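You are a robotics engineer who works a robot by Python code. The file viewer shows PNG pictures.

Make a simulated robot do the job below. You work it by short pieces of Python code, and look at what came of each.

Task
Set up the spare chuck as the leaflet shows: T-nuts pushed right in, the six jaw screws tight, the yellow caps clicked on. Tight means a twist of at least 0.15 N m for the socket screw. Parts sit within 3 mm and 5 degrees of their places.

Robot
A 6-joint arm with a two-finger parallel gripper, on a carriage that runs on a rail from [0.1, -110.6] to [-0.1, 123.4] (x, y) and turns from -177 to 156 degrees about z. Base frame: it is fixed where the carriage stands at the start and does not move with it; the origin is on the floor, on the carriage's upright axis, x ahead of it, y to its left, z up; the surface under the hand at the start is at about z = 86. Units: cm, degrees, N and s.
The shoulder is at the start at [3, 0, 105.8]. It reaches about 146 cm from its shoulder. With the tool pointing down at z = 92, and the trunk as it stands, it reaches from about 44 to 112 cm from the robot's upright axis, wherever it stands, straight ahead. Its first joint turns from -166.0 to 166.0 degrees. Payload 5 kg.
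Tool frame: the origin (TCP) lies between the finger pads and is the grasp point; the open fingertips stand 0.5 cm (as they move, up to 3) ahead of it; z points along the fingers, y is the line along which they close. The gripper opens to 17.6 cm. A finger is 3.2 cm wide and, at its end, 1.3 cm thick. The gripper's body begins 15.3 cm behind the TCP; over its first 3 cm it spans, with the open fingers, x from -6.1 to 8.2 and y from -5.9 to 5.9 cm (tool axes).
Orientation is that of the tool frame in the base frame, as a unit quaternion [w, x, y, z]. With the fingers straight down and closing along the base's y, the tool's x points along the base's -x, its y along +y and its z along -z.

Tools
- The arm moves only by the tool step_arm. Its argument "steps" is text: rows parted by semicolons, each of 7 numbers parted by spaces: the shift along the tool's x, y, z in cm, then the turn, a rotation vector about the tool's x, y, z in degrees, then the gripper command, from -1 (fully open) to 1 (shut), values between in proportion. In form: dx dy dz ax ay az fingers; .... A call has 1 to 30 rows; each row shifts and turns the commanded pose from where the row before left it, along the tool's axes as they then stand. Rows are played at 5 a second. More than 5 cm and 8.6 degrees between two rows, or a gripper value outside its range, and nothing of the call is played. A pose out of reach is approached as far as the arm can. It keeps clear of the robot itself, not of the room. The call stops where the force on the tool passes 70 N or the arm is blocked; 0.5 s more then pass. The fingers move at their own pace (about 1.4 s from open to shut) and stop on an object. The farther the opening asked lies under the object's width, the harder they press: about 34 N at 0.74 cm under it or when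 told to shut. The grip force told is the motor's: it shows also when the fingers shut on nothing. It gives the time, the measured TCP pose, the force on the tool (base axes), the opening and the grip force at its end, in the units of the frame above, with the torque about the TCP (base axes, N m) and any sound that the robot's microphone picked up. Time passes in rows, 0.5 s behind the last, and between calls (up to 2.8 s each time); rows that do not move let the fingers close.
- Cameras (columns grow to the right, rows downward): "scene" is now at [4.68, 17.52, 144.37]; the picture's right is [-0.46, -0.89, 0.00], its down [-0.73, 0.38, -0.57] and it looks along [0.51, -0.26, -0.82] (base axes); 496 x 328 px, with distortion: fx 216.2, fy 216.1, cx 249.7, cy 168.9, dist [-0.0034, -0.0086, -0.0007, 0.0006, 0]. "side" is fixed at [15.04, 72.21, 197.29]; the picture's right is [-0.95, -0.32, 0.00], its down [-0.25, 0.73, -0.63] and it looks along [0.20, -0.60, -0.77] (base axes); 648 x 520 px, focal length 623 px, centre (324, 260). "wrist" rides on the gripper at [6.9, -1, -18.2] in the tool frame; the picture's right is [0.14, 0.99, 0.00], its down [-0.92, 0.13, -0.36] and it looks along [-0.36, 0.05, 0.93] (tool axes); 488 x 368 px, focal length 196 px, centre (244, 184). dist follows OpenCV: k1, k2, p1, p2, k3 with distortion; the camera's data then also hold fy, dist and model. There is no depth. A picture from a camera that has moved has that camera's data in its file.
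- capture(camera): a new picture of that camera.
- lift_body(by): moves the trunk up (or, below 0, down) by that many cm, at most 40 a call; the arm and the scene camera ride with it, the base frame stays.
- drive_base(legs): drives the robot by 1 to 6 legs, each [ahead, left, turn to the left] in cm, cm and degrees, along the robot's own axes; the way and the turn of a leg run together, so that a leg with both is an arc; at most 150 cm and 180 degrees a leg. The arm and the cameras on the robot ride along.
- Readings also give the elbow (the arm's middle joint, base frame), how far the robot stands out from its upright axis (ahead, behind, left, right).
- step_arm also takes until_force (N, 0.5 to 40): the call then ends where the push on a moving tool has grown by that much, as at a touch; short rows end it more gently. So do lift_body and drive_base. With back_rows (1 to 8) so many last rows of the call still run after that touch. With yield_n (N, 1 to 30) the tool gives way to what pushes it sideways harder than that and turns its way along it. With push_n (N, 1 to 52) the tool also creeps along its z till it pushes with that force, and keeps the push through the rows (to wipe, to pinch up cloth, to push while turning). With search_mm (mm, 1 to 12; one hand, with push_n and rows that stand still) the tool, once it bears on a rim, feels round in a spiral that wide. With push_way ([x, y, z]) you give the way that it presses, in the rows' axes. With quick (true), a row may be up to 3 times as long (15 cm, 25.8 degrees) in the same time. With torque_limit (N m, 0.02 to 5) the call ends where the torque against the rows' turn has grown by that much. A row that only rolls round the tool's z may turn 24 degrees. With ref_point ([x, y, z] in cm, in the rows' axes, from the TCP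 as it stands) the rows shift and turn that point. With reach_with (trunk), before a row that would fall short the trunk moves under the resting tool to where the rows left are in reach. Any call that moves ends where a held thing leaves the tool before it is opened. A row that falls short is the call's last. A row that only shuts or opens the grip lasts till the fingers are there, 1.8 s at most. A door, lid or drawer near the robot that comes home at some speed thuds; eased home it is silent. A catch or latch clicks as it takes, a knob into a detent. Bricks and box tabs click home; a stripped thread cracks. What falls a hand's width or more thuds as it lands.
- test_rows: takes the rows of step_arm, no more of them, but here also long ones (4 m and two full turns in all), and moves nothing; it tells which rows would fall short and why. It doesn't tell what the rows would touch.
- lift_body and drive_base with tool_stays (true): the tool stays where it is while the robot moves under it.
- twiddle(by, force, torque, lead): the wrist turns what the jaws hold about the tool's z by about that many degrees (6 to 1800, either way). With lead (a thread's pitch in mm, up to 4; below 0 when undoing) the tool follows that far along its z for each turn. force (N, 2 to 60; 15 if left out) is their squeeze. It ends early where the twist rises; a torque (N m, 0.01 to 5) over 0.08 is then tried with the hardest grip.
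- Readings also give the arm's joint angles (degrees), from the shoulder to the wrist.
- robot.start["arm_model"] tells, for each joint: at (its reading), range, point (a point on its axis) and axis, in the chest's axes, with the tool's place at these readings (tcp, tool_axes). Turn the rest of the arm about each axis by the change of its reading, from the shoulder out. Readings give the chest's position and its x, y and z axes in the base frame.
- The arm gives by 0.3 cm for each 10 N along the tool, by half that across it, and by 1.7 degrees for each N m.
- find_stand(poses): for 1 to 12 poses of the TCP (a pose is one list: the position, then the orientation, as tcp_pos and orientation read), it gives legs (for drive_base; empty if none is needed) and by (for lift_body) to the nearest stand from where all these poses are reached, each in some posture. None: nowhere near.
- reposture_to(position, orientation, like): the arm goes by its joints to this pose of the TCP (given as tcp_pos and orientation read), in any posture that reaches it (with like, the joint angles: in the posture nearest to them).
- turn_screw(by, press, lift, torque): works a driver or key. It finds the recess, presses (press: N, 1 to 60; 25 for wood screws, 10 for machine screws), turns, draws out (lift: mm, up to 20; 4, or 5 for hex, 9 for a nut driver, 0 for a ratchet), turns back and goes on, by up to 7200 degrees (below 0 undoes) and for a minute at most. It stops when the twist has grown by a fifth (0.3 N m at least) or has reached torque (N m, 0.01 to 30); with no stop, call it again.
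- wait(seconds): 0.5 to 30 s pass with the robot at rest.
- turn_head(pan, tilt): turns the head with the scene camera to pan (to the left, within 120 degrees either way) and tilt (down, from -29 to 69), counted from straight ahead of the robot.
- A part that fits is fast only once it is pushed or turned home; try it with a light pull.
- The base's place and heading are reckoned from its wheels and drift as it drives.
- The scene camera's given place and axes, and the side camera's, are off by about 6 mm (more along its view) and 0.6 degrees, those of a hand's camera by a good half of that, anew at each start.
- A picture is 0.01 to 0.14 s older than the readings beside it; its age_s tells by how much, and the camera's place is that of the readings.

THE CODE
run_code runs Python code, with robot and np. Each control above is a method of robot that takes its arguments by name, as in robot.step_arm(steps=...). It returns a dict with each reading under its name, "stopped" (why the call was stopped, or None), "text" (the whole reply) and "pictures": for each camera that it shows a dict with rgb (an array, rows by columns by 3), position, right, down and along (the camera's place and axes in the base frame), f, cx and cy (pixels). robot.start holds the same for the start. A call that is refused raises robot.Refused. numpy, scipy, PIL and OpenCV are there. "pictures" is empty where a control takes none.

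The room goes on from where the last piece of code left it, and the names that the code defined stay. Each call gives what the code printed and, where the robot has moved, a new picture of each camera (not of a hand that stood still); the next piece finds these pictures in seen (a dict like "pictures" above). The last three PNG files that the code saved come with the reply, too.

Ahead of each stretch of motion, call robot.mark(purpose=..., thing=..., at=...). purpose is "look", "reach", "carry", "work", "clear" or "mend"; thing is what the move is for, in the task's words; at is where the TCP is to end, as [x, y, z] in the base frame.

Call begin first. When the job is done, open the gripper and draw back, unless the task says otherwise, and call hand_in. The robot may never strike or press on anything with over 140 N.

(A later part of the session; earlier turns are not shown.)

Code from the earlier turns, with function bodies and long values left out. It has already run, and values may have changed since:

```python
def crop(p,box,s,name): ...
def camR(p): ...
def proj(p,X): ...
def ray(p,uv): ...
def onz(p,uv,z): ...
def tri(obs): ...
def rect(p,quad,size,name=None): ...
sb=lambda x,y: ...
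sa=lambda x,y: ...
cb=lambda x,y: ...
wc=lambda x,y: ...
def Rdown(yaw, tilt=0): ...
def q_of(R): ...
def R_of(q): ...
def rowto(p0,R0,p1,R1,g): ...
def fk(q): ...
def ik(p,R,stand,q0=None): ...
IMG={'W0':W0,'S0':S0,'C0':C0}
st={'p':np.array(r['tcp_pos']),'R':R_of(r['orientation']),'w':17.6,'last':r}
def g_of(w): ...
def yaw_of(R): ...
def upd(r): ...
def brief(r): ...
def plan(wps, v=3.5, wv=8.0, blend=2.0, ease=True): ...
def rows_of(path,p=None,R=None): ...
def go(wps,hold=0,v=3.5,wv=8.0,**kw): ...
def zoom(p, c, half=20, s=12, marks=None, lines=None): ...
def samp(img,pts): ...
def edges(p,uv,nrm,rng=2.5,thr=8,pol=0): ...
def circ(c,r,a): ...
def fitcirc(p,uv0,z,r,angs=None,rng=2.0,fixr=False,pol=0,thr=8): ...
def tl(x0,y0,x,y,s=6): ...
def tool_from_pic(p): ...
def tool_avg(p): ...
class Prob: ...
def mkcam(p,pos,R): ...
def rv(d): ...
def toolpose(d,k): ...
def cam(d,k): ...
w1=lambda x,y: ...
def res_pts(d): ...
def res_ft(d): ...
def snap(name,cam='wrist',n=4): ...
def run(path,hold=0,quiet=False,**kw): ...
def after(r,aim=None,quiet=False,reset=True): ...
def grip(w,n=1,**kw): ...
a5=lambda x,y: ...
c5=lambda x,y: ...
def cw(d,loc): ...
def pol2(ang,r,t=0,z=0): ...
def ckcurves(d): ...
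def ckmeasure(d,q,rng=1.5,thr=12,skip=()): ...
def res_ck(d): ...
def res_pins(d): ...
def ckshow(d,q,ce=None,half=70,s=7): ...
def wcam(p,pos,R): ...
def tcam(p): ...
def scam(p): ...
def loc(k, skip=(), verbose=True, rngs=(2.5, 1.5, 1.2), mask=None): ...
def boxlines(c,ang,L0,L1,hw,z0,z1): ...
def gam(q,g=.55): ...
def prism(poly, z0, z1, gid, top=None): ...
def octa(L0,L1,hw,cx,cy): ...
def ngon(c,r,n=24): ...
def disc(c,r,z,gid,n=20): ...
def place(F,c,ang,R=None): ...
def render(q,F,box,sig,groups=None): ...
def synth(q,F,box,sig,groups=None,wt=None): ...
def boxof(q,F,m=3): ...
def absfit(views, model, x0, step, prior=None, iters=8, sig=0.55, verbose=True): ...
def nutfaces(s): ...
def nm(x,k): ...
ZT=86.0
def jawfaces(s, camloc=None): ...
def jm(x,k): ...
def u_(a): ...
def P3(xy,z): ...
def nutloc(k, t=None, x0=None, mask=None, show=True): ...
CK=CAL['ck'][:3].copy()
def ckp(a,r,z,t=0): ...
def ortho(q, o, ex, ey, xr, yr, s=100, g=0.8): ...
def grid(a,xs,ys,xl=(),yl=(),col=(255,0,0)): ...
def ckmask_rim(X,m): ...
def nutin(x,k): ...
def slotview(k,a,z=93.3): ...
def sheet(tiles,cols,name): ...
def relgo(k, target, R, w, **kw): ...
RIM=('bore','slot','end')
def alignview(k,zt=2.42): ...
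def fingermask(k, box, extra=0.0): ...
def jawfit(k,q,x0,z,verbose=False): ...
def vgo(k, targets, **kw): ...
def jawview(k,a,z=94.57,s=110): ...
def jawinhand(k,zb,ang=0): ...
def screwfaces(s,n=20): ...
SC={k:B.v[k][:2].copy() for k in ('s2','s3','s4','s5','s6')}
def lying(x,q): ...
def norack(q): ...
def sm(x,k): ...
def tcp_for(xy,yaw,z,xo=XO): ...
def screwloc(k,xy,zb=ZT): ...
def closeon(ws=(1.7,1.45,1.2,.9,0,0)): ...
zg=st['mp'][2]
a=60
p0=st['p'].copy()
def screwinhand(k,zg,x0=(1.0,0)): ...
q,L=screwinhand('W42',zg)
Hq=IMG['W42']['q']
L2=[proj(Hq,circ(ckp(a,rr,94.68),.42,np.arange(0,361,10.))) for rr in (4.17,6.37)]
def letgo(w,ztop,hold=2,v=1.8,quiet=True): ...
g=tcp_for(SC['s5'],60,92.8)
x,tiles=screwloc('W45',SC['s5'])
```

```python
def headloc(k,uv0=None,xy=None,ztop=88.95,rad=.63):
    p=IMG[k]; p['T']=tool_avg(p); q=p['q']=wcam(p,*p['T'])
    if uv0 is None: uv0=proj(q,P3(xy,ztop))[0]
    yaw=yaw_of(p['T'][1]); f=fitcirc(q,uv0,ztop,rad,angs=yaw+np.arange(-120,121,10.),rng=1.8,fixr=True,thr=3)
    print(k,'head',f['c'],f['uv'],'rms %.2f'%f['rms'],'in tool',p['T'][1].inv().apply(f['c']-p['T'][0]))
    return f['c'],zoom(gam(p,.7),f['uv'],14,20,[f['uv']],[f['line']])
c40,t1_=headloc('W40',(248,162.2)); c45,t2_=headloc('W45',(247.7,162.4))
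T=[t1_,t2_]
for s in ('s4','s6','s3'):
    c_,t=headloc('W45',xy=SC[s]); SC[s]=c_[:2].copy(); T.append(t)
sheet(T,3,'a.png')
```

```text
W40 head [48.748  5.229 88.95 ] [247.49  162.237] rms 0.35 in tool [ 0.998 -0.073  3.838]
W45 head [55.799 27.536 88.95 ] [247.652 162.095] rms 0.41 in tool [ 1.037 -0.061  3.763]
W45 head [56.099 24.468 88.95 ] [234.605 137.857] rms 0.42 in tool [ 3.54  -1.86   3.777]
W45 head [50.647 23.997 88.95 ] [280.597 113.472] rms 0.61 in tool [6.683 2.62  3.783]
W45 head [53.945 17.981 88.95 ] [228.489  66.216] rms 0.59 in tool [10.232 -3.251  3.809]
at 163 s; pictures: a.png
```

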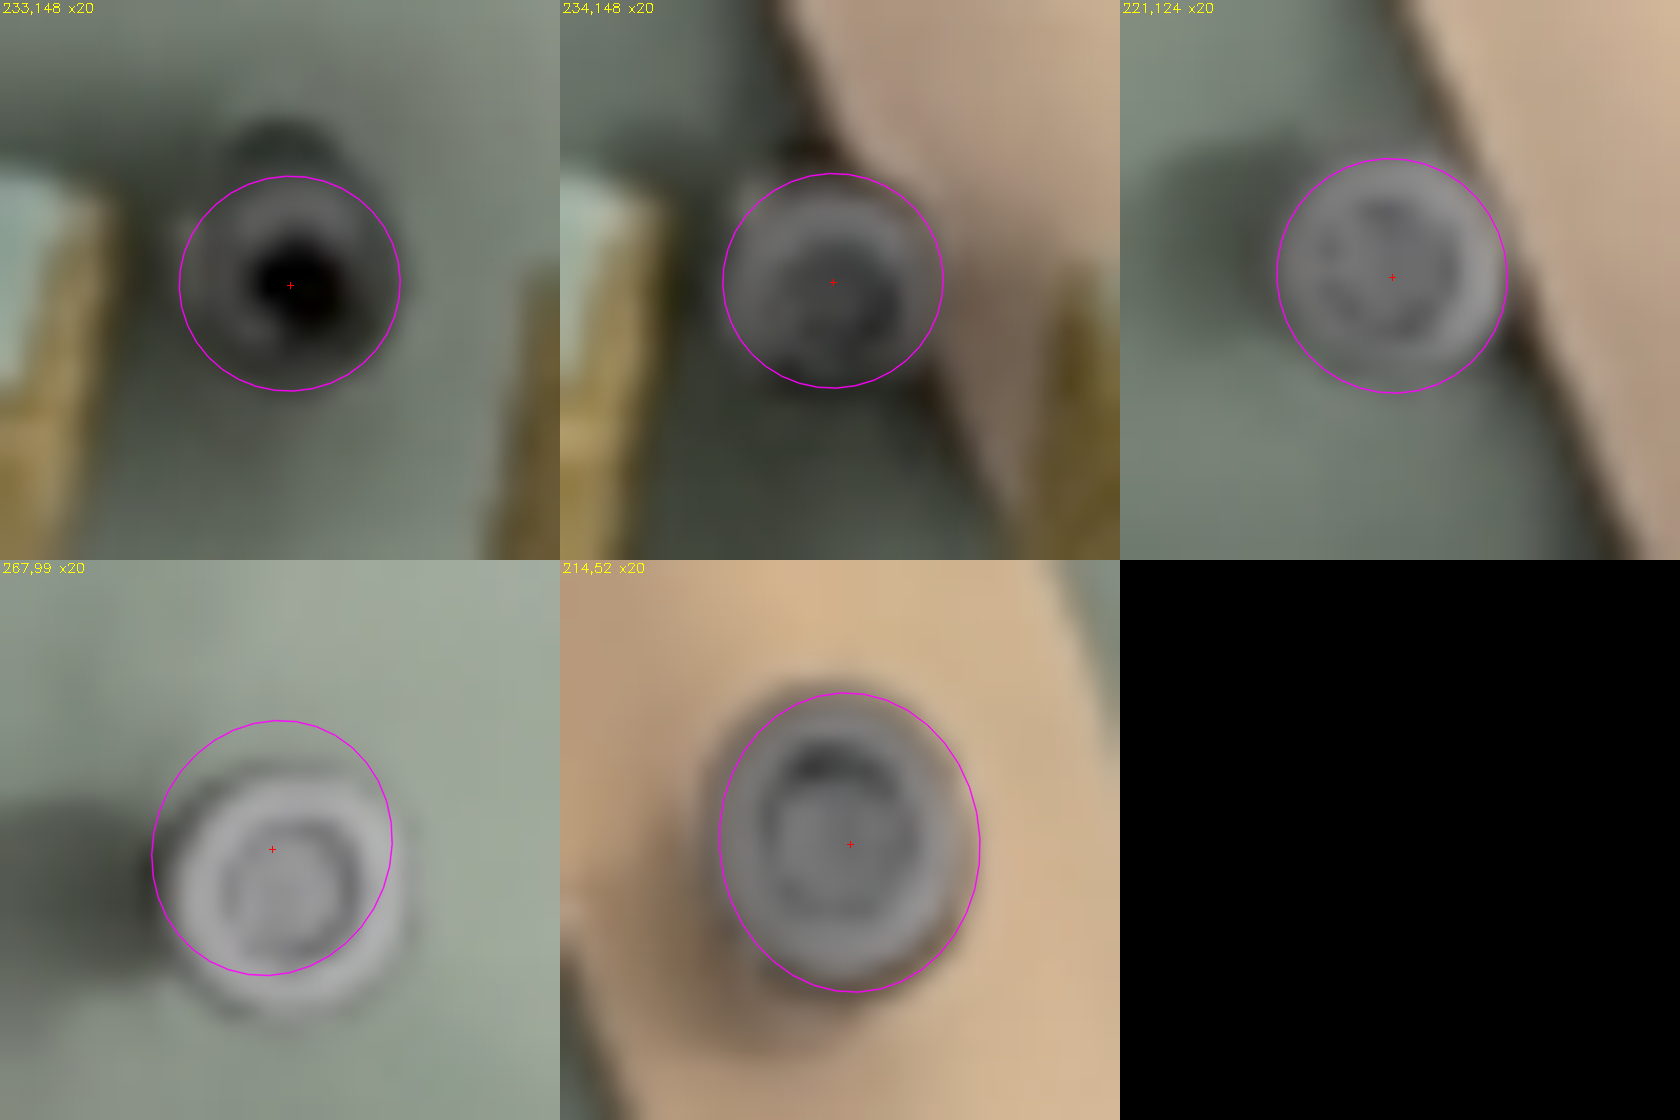

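```python
SC['s6']=onz(IMG['W45']['q'],(281.6,115.5),88.95)[:2]; SC['s3']=onz(IMG['W45']['q'],(228.0,65.8),88.95)[:2]; print(SC)
def pickscrew(dx,dy,zp=91.07):
    p=st['p']+st['R'].apply([dx,dy,0]); go([(P3(p,zp),None,2.0)],v=.7,quiet=True); r=closeon(); return st['mp'][2]
zg=pickscrew(0,-.05)
snap('W46',n=6)
a=60
robot.mark(purpose='carry',thing='jaw screw',at=[float(v) for v in ckp(a,7.4,98)])
p0=st['p'].copy()
r=go([(P3(p0,96),None,None,2.2),(P3(p0,100)+[-.6,-6,0],None,None),(ckp(a,8.5,102.3),None,None),(ckp(a,7.37,101.5),None,None,1.5),(ckp(a,7.37,100.3),None,None,1.0)])
def checkscrew(kg,k,a,rr,zg,x0=(1.0,0),t=0):
    snap(k,n=8); pos,R=loc(k,skip=RIM); q,L=screwinhand(k,zg,x0)
    Hq=IMG[k]['q']; L2=[proj(Hq,circ(ckp(a,r_,94.68,t),.42,np.arange(0,361,10.))) for r_ in rr]
    d=pos+R.apply([x0[0],x0[1],zg-ZT])-CK; print('tip r,t,z',round(d@u_(a),3),round(d@u_(a+90),3),round(d[2]+CK[2],2))
    sheet([zoom(gam(IMG[kg],.6),(246,166),16,18,None,L),zoom(gam(IMG[k],.6),(246,166),16,18,None,L+L2),zoom(gam(IMG[k],.6),(246,166),16,18),jawview(k,a,94.68,62)],4,'a.png')
checkscrew('W46','W47',60,(6.37,),zg)
```

```text
{'s2': array([48.78,  5.19]), 's3': array([53.975, 17.931]), 's4': array([56.099, 24.468]), 's5': array([55.895, 27.467]), 's6': array([50.613, 24.228])}
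t 165.7 p [56.39, 28.56, 91.0] yaw 59.84 z [-0.001, -0.003, -1.0] F [-0.8, 0.0, 0.1] M [0.03, 0.01, -0.03] w 1.31 gf 29.5 stop None
   | mean force: [0.01, 0.15, -0.26]
   | joints allow a turn about the tool's z of: [170.0, -170.0]
   aim [56.44 28.31 91.07] err [-0.05  0.25 -0.07] [ 0.05  0.18 -0.07] [-0.16  0.04 -0.16] [-0.3   0.03 -0.11]
t 169.4 p [51.84, -2.97, 100.45] yaw 59.84 z [-0.001, -0.003, -1.0] F [0.8, 0.6, 0.4] M [-0.02, 0.01, -0.04] w 1.31 gf 29.5 stop None
   | joints allow a turn about the tool's z of: [180.0, -160.0]
   aim [ 51.79  -3.16 100.3 ] err [0.05 0.19 0.15] [-0.02  0.11  0.17] [-0.16  0.04 -0.16] [-0.2   0.03 -0.12]
W47 pose [ 51.84  -3.14 100.33] e [ 0.032 -0.128 -0.129  0.    -0.001  0.003] n 92 med 0.13 vs cmd [0.046 0.025 0.03 ] [-0.177  0.034 -0.132]
tip r,t,z 6.4 -0.03 95.33
at 169 s; pictures: scene, wrist, side, a.png
```

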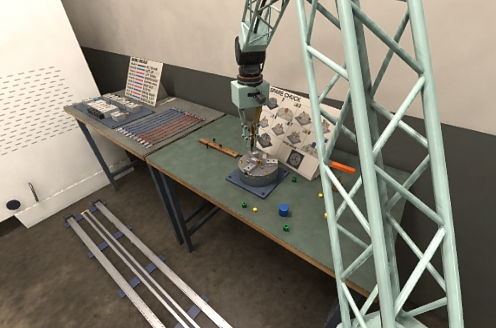

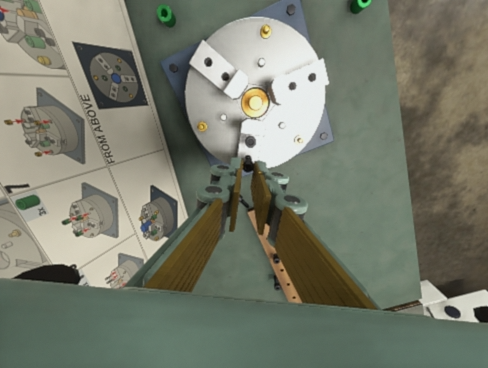

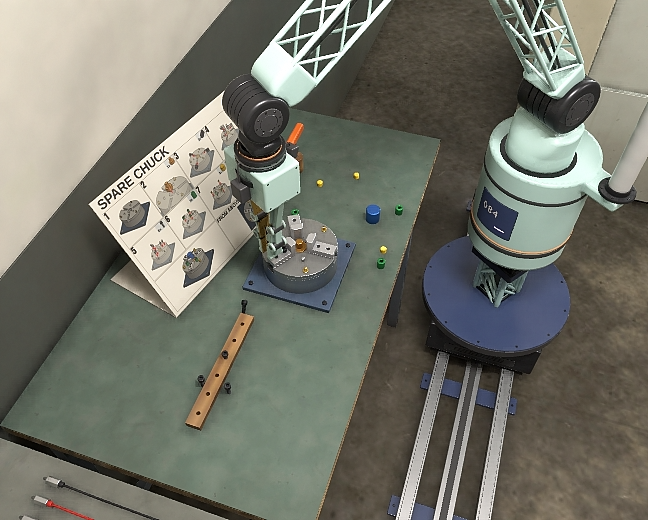

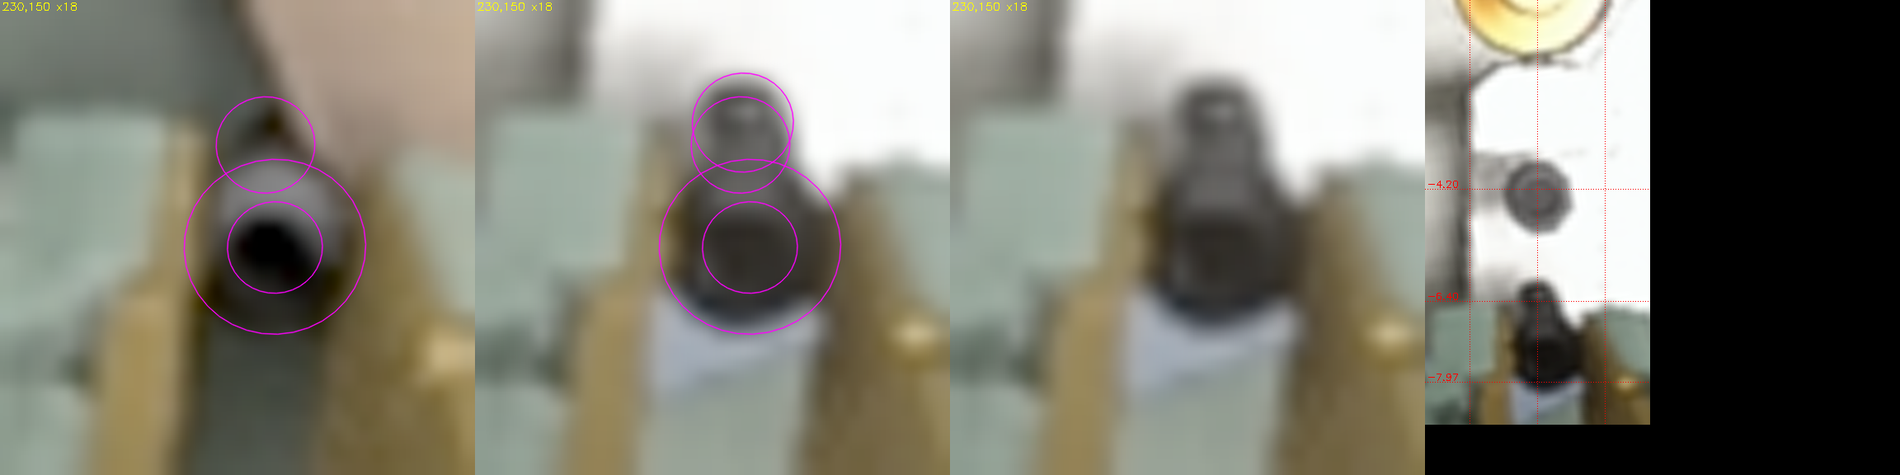

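```python
r=vgo('W47',[(ckp(a,7.42,99.95,0),None,None),(ckp(a,7.42,97.95,0),None,None)],v=.22,until_force=4,hold=2)
if not r['stopped']:
    robot.mark(purpose='clear',thing='jaw screw',at=[float(v) for v in ckp(a,7.4,101)])
    r=letgo(2.2,101.3)
    snap('W48',n=6); loc('W48',skip=RIM)
    g=tcp_for(SC['s4'],0,92.8)
    robot.mark(purpose='reach',thing='jaw screw',at=[float(g[0]),float(g[1]),91.1])
    r=go([(P3(g,99)+[-.5,-4,0],Rdown(10),2.3),(P3(g,95.5),Rdown(0),2.3),(g,None,2.3,1.5)])
    snap('W49',n=6); c_,t=headloc('W49',xy=SC['s4']); snap('S49','side')
    sheet([zoom(gam(IMG['W48'],.7),(246,150),25,11),t,zoom(IMG['S49'],(280,250),24,12)],3,'a.png')
```

```text
t 172.6 p [51.75, -3.07, 98.0] yaw 59.84 z [0.002, -0.003, -1.0] F [0.8, -0.4, 1.1] M [0.0, -0.07, -0.03] w 1.31 gf 29.3 stop stopped in row 14: the force on the tool changed by as much as was asked; the commanded pose now lies on the row's line, as far along as the tool got
   | joints allow a turn about the tool's z of: [180.0, -160.0]
   | stopped in row 14: the force on the tool changed by as much as was asked; the commanded pose now lies on the row's line, as far along as the tool got
   aim [51.82 -3.12 97.95] err [-0.07  0.05  0.05] [-0.    0.18  0.01] [-0.2  -0.11 -0.16] [-0.21 -0.08 -0.09]
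at 173 s; pictures: scene, wrist, side
```

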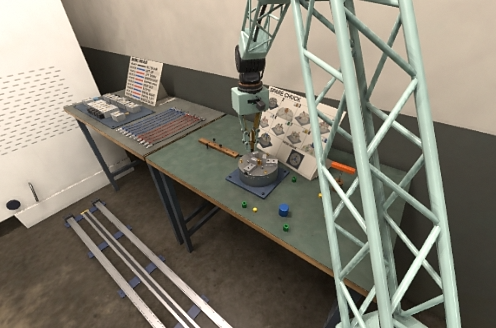

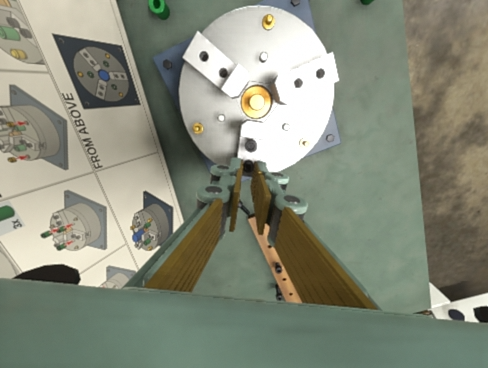

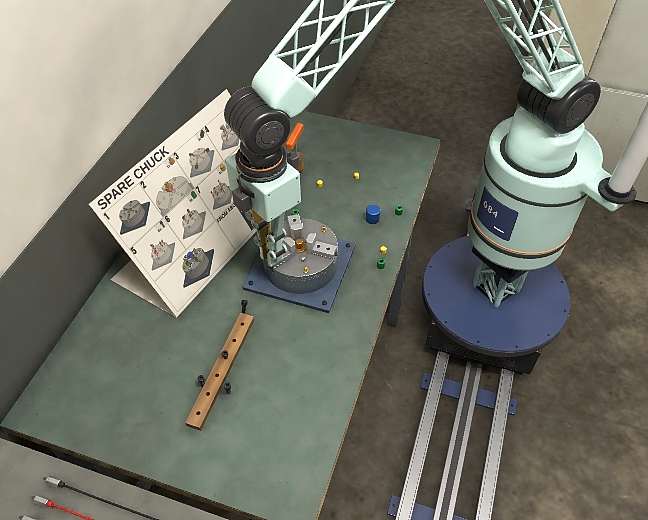

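```python
robot.mark(purpose='clear',thing='jaw screw',at=[float(v) for v in ckp(a,7.4,101)])
st['R']=Rdown(60); st['p']=ckp(a,7.42,97.99)
r=letgo(2.2,101.3)
snap('W48',n=6); loc('W48',skip=RIM)
g=tcp_for(SC['s4'],0,92.8)
robot.mark(purpose='reach',thing='jaw screw',at=[float(g[0]),float(g[1]),91.1])
r=go([(P3(g,99)+[-.5,-4,0],Rdown(10),2.3),(P3(g,95.5),Rdown(0),2.3),(g,None,2.3,1.5)])
snap('W49',n=6); c_,t=headloc('W49',xy=SC['s4']); snap('S49','side')
sheet([zoom(gam(IMG['W48'],.7),(246,150),25,11),t,zoom(IMG['S49'],(280,250),24,12)],3,'a.png')
```

```text
W48 pose [ 51.924  -3.035 101.301] e [ 0.128 -0.112  0.046 -0.006 -0.002  0.004] n 93 med 0.13 vs cmd [0.104 0.086 0.001] [-0.216 -0.113 -0.09 ]
t 177.4 p [57.13, 24.6, 92.69] yaw 0.11 z [0.0, -0.004, -1.0] F [0.2, 0.4, -0.1] M [-0.01, -0.01, 0.01] w 2.21 gf 0.1 stop None
   | joints allow a turn about the tool's z of: [110.0, -230.0]
   aim [57.1  24.47 92.8 ] err [ 0.03  0.13 -0.11] [0.12 0.13 0.  ] [-0.23  0.    0.11] [-0.21  0.04  0.15]
W49 head [56.19  24.469 88.95 ] [247.122 162.418] rms 0.47 in tool [ 0.982 -0.114  3.797]
at 177 s; pictures: scene, wrist, side, a.png
```

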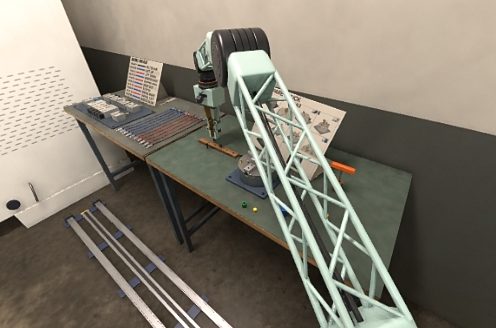

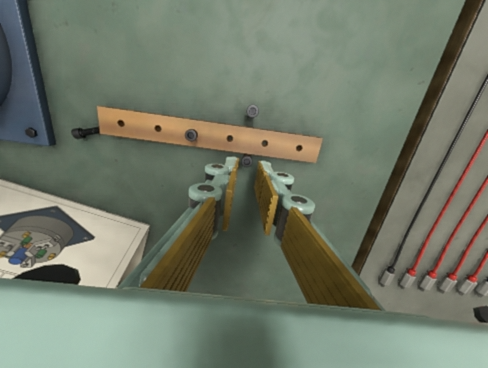

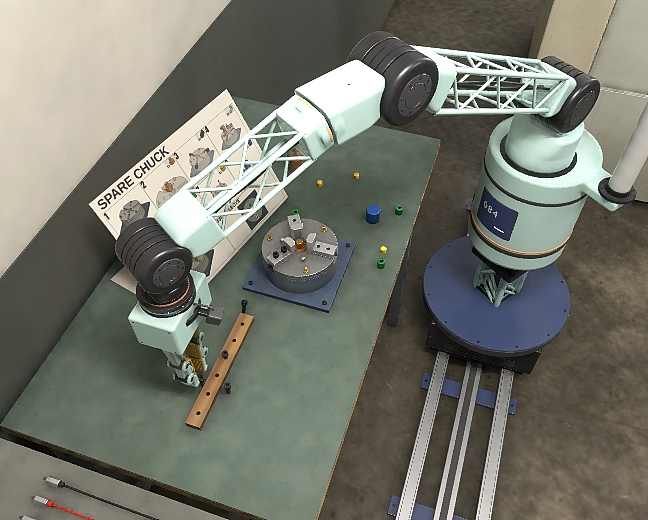

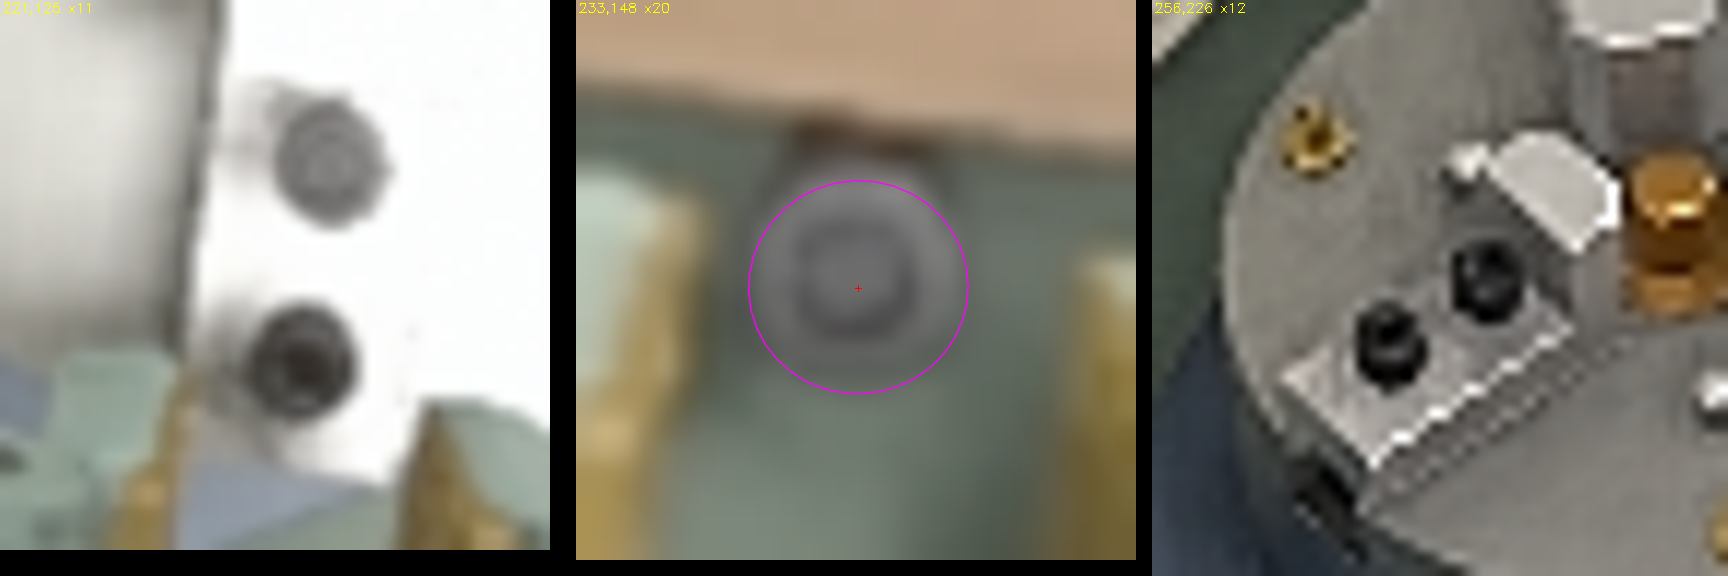

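```python
zg=pickscrew(0.02,-.1,91.1)
snap('W50',n=6)
a=-60
robot.mark(purpose='carry',thing='jaw screw',at=[float(v) for v in ckp(a,5.2,98)])
p0=st['p'].copy()
r=go([(P3(p0,96),None,None,2.2),(P3(p0,101)+[-1.5,-7,0],Rdown(-12),None),(ckp(a,4.5,103.5),Rdown(-58),None),(ckp(a,5.22,102.3),Rdown(-60),None,1.5),(ckp(a,5.22,100.3),None,None,1.0)])
checkscrew('W50','W51',a,(4.19,6.39),zg)
```

```text
t 179.9 p [57.11, 24.44, 91.05] yaw 0.11 z [0.002, -0.004, -1.0] F [0.4, 0.4, 0.1] M [-0.03, 0.02, -0.01] w 1.29 gf 34.2 stop None
   | mean force: [-0.01, 0.0, -0.25]
   | joints allow a turn about the tool's z of: [110.0, -230.0]
   aim [57.08 24.37 91.1 ] err [ 0.03  0.07 -0.05] [ 0.12  0.06 -0.11] [-0.23 -0.11  0.11] [-0.16 -0.06  0.18]
t 184.1 p [50.81, -14.03, 100.28] yaw -60.00 z [0.002, -0.001, -1.0] F [1.0, 0.6, -0.5] M [-0.04, 0.01, -0.01] w 1.29 gf 34.1 stop None
   | joints allow a turn about the tool's z of: [60.0, -270.0]
   aim [ 50.72 -14.07 100.3 ] err [ 0.09  0.04 -0.02] [-0.02  0.11 -0.12] [-0.06 -0.1  -0.  ] [ 0.07  0.07 -0.14]
W51 pose [ 50.849 -13.979 100.272] e [ 0.095  0.013  0.043  0.004 -0.01  -0.002] n 87 med 0.14 vs cmd [ 0.13   0.088 -0.028] [ 0.009 -0.022 -0.074]
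tip r,t,z 4.209 0.16 95.25
at 184 s; pictures: scene, wrist, side, a.png
```

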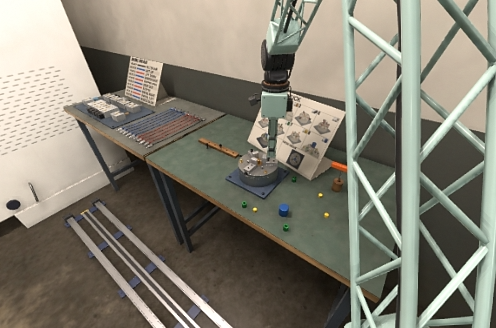

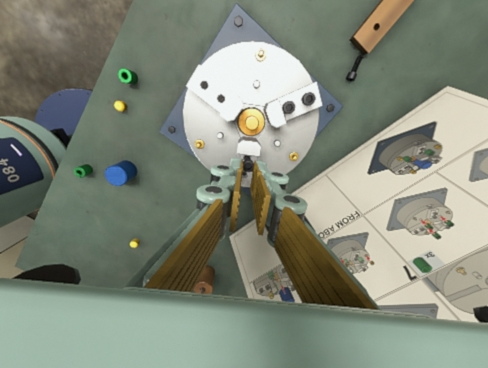

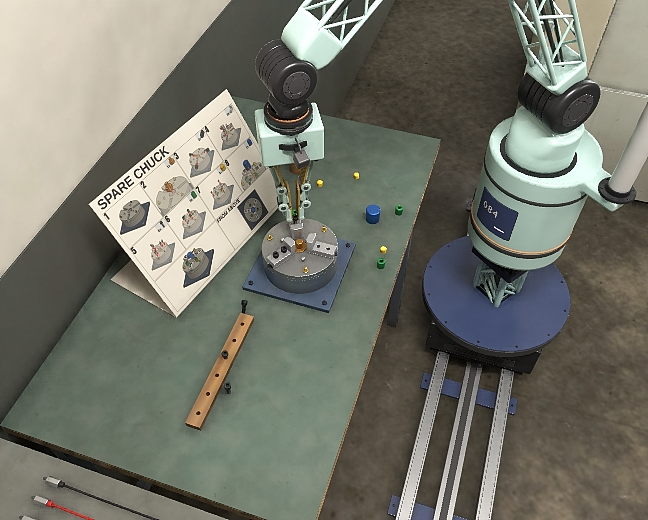

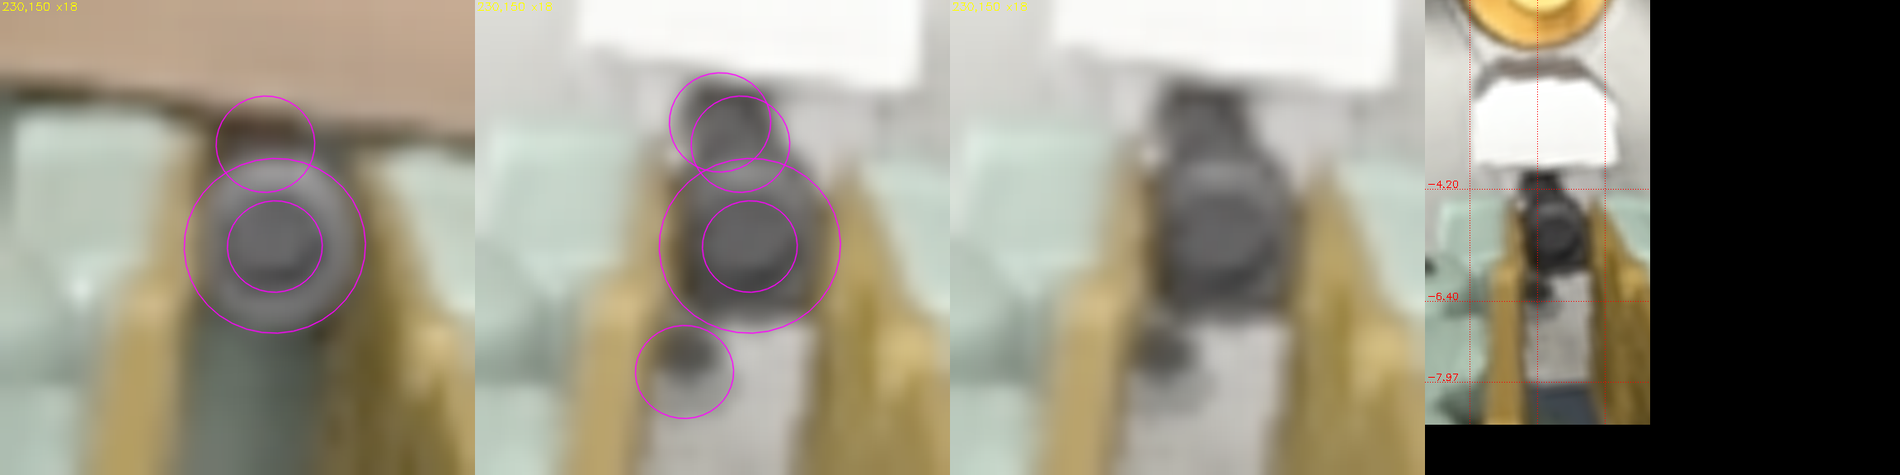

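```python
def insert(k,a,rt,t,zend=97.98):
    r=vgo(k,[(ckp(a,rt,100.0,t),Rdown(a),None),(ckp(a,rt,zend,t),None,None)],v=.22,until_force=4,hold=1)
    if r['stopped']: st['p']=ckp(a,rt,st['mp'][2],t); st['R']=Rdown(a)
    return st['mp'][2]<98.2
ok=insert('W51',a,5.24,.02)
if ok:
    robot.mark(purpose='clear',thing='jaw screw',at=[float(v) for v in ckp(a,5.2,101)])
    r=letgo(2.2,101.8)
    snap('W52',n=6); loc('W52',skip=RIM)
    g=tcp_for(SC['s6'],-40,92.8)
    robot.mark(purpose='reach',thing='jaw screw',at=[float(g[0]),float(g[1]),91.1])
    r=go([((51,5,101.8),Rdown(-48),2.3),(P3(g,98.5)+[0,-3,0],Rdown(-41),2.3),(P3(g,95.5),Rdown(-40),2.3),(g,None,2.3,1.5)])
    snap('W53',n=6); c_,t=headloc('W53',xy=SC['s6']); snap('S53','side')
    sheet([zoom(gam(IMG['W52'],.7),(246,150),25,11),t,zoom(IMG['S53'],(295,240),24,12)],3,'a.png')
```

```text
t 187.0 p [50.65, -14.22, 97.98] yaw -60.00 z [0.002, -0.001, -1.0] F [0.1, 0.1, -1.1] M [0.04, 0.0, 0.0] w 1.29 gf 33.1 stop None
   | joints allow a turn about the tool's z of: [60.0, -270.0]
   aim [ 50.75 -14.08  97.98] err [-0.1  -0.14  0.  ] [-0.02 -0.08 -0.08] [-0.06 -0.1  -0.  ] [ 0.03 -0.05 -0.1 ]
W52 pose [ 50.684 -14.07  101.936] e [ 0.101  0.075 -0.025  0.005 -0.011 -0.003] n 82 med 0.14 vs cmd [-0.063  0.005  0.136] [ 0.133 -0.203 -0.072]
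t 192.4 p [51.2, 23.55, 92.81] yaw -39.99 z [-0.001, -0.004, -1.0] F [0.3, 0.8, 0.2] M [-0.02, 0.01, 0.02] w 2.25 gf 0.0 stop None
   | joints allow a turn about the tool's z of: [70.0, -270.0]
   aim [51.38 23.58 92.8 ] err [-0.18 -0.03  0.01] [-0.06 -0.09 -0.01] [-0.22  0.08  0.01] [-0.23  0.11  0.01]
W53 head [50.495 24.3   88.95 ] [249.241 161.644] rms 0.65 in tool [1.091 0.117 3.85 ]
at 192 s; pictures: scene, wrist, side, a.png
```

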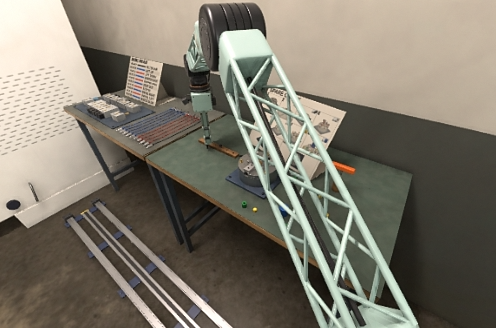

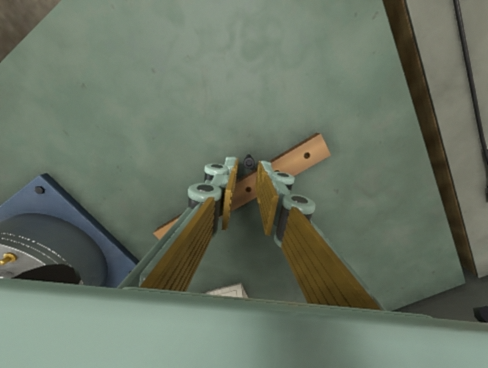

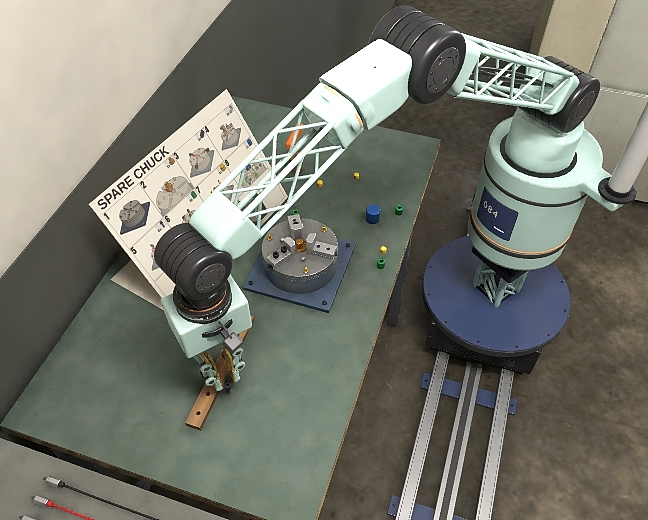

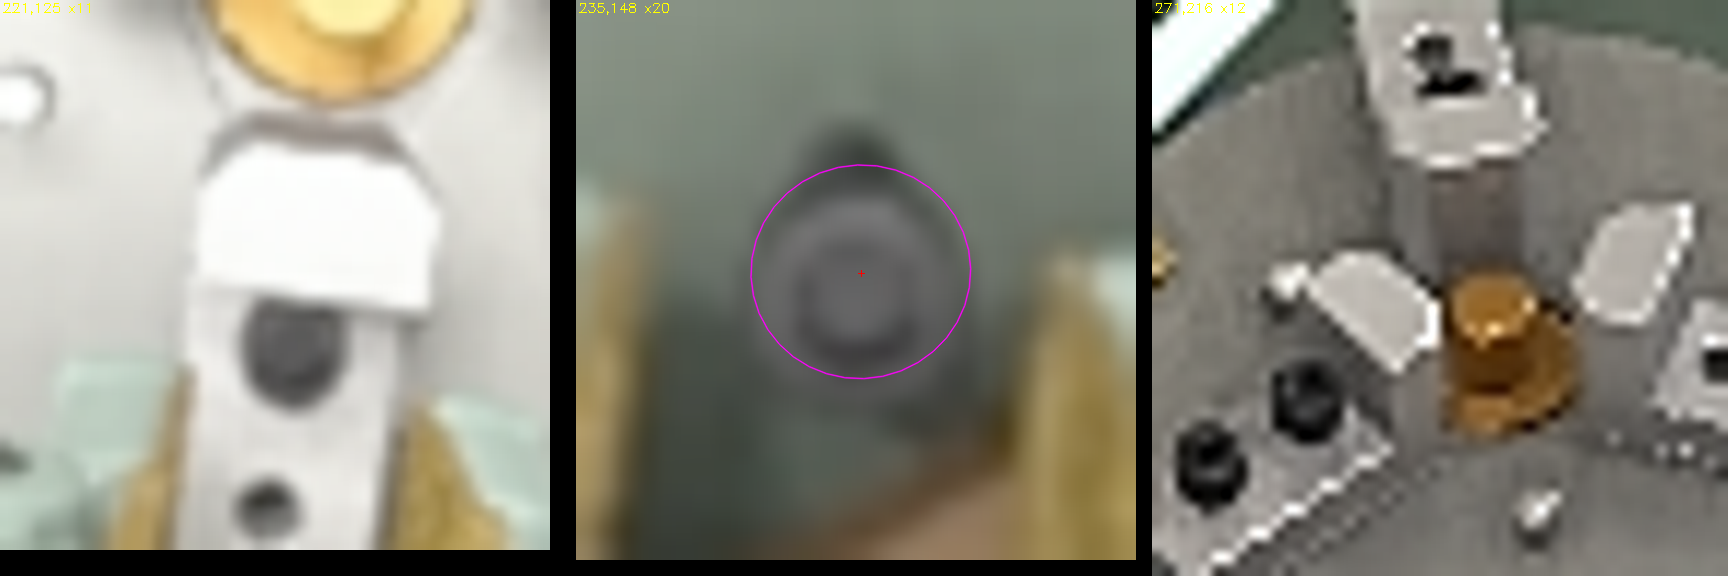

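```python
def intool(k,uv,ztop=88.95):
    p=IMG[k]; c=onz(p['q'],uv,ztop); return p['T'][1].inv().apply(c-p['T'][0])
d=intool('W53',(249.05,163.15)); print(d)
zg=pickscrew(d[0]-1.0,d[1]+.02,91.05)
snap('W54',n=6)
robot.mark(purpose='carry',thing='jaw screw',at=[float(v) for v in ckp(a,7.4,98)])
p0=st['p'].copy()
r=go([(P3(p0,96),None,None,2.2),(P3(p0,101)+[0,-7,0],Rdown(-45),None),(ckp(a,6.3,103.5),Rdown(-59),None),(ckp(a,7.42,102.3),Rdown(-60),None,1.5),(ckp(a,7.42,100.3),None,None,1.0)])
checkscrew('W54','W55',a,(6.39,),zg)
```

```text
[0.912 0.121 3.85 ]
t 196.2 p [51.42, 23.64, 91.08] yaw -39.99 z [-0.001, -0.004, -1.0] F [-0.2, 0.6, 0.1] M [-0.02, -0.01, -0.01] w 1.28 gf 34.0 stop None
   | mean force: [-0.07, 0.0, 0.01]
   | joints allow a turn about the tool's z of: [70.0, -270.0]
   aim [51.54 23.64 91.05] err [-0.12  0.    0.03] [ 0.04 -0.09  0.04] [-0.22  0.08  0.01] [-0.22  0.04 -0.07]
t 200.5 p [51.7, -15.89, 100.4] yaw -59.90 z [-0.0, -0.004, -1.0] F [0.2, 0.0, 0.2] M [0.03, 0.0, 0.02] w 1.28 gf 33.2 stop None
   | joints allow a turn about the tool's z of: [60.0, -270.0]
   aim [ 51.82 -15.97 100.3 ] err [-0.12  0.08  0.1 ] [0.   0.13 0.11] [-0.26  0.02  0.1 ] [-0.14 -0.05  0.14]
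W55 pose [ 51.798 -15.879 100.408] e [ 0.036 -0.014  0.004 -0.004 -0.004 -0.001] n 96 med 0.15 vs cmd [-0.022  0.094  0.108] [-0.2   -0.02   0.117]
tip r,t,z 6.344 0.019 95.32
at 200 s; pictures: scene, wrist, side, a.png
```

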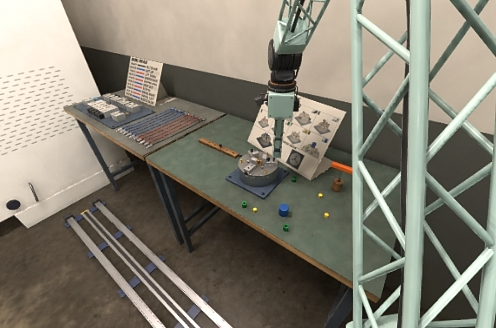

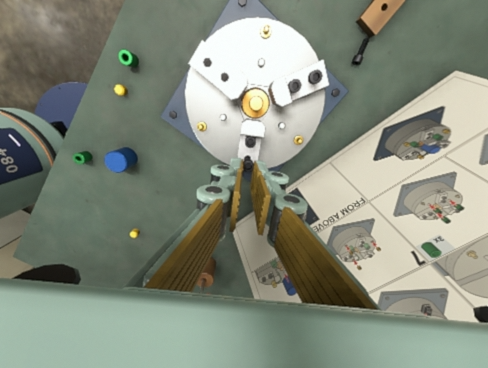

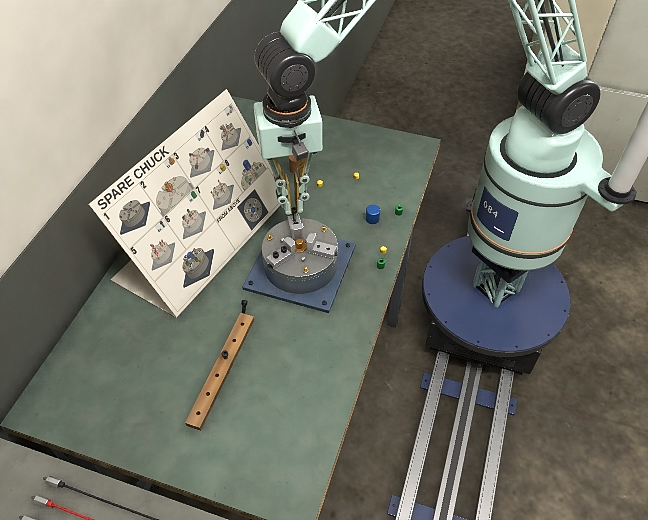

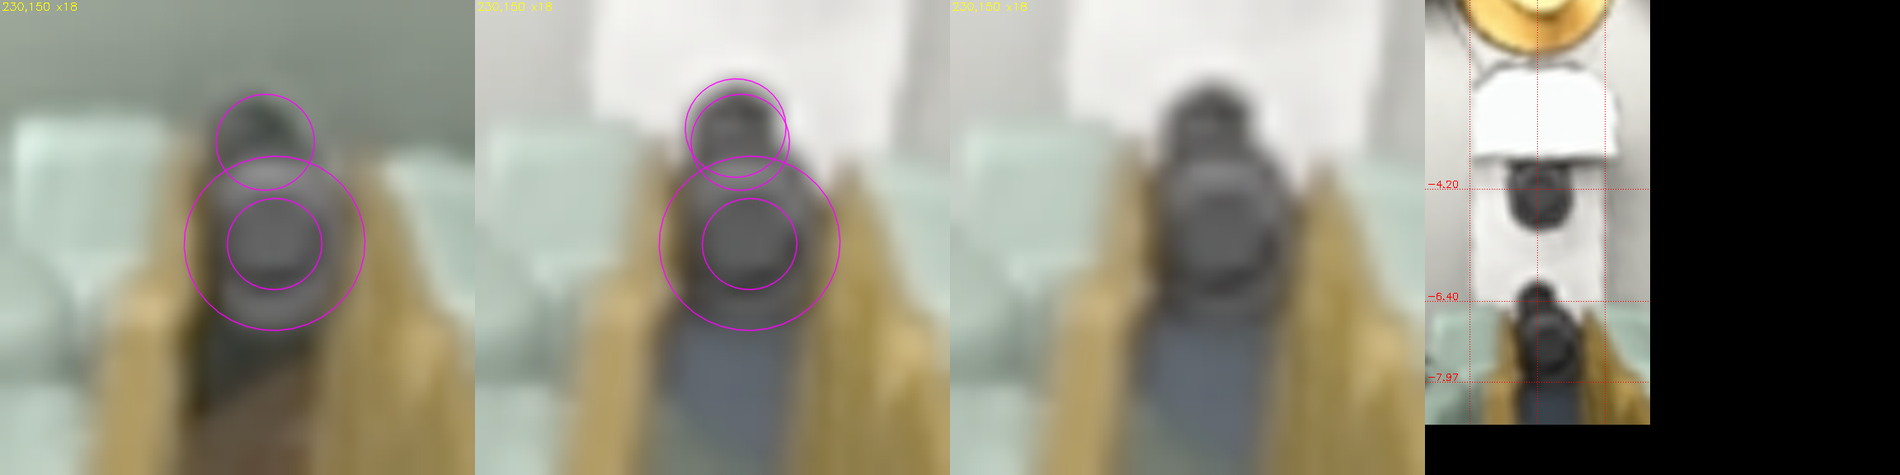

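```python
ok=insert('W55',a,7.42,.03,98.02)
if ok:
    robot.mark(purpose='clear',thing='jaw screw',at=[float(v) for v in ckp(a,7.4,101)])
    r=letgo(2.2,101.8)
    snap('W56',n=6); loc('W56',skip=RIM)
    g=tcp_for(SC['s3'],0,92.8,-1.0)
    robot.mark(purpose='reach',thing='jaw screw',at=[float(g[0]),float(g[1]),91.1])
    r=go([((52.5,3,101.8),Rdown(-25),2.3),(P3(g,98.5)+[0,-3,0],Rdown(-3),2.3),(P3(g,95.5),Rdown(0),2.3),(g,None,2.3,1.5)])
    snap('W57',n=6); c_,t=headloc('W57',xy=SC['s3']); snap('S57','side')
    sheet([zoom(gam(IMG['W56'],.7),(246,150),25,11),t,zoom(IMG['S57'],(295,240),24,12)],3,'a.png')
```

```text
t 202.0 p [51.72, -16.06, 99.91] yaw -59.90 z [-0.0, -0.004, -1.0] F [0.1, -0.3, 0.9] M [-0.01, -0.03, 0.03] w 1.28 gf 33.1 stop stopped in row 5: the force on the tool changed by as much as was asked; the commanded pose now lies on the row's line, as far along as the tool got
   | joints allow a turn about the tool's z of: [60.0, -270.0]
   | stopped in row 5: the force on the tool changed by as much as was asked; the commanded pose now lies on the row's line, as far along as the tool got
   aim [ 51.85 -15.96  98.02] err [-0.13 -0.1   1.89] [-0.11 -0.21  2.02] [-0.26  0.02  0.1 ] [-0.29 -0.03  0.06]
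at 202 s; pictures: scene, wrist, side
```

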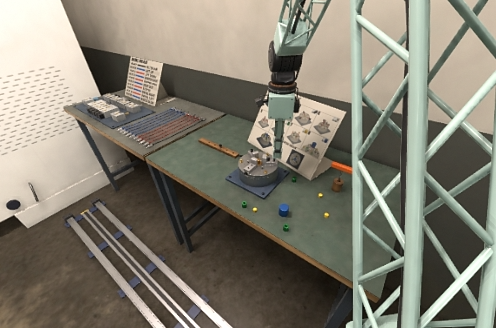

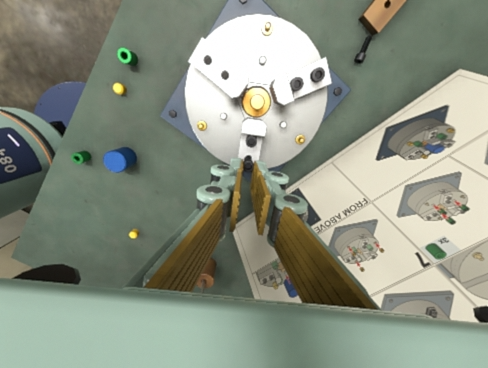

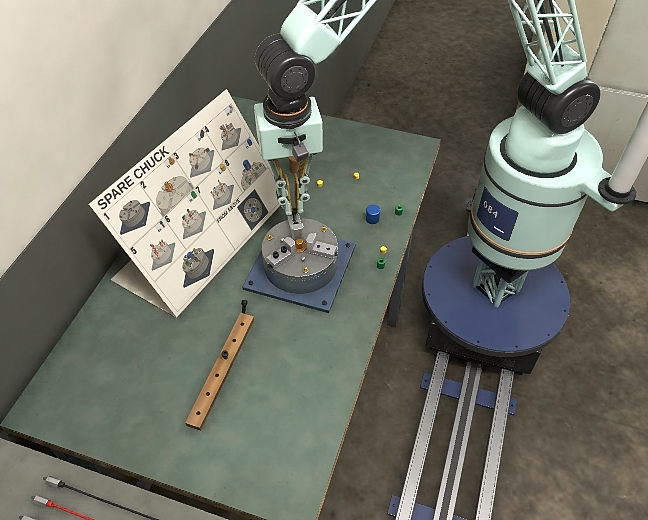

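```python
checkscrew('W54','W56',a,(6.39,),zg,x0=(1.03,0))
sheet([jawview('W52',-60,94.68,130),jawview('W56',-60,94.68,130),jawview('W55',-60,94.68,130)],3,'b.png')
```

```text
W56 pose [ 51.799 -16.041 100.028] e [ 0.069  0.07   0.053  0.002 -0.005 -0.004] n 96 med 0.14 vs cmd [-0.046 -0.083  0.053] [-0.272 -0.01   0.077]
tip r,t,z 6.46 -0.064 94.94
at 202 s; pictures: a.png, b.png
```

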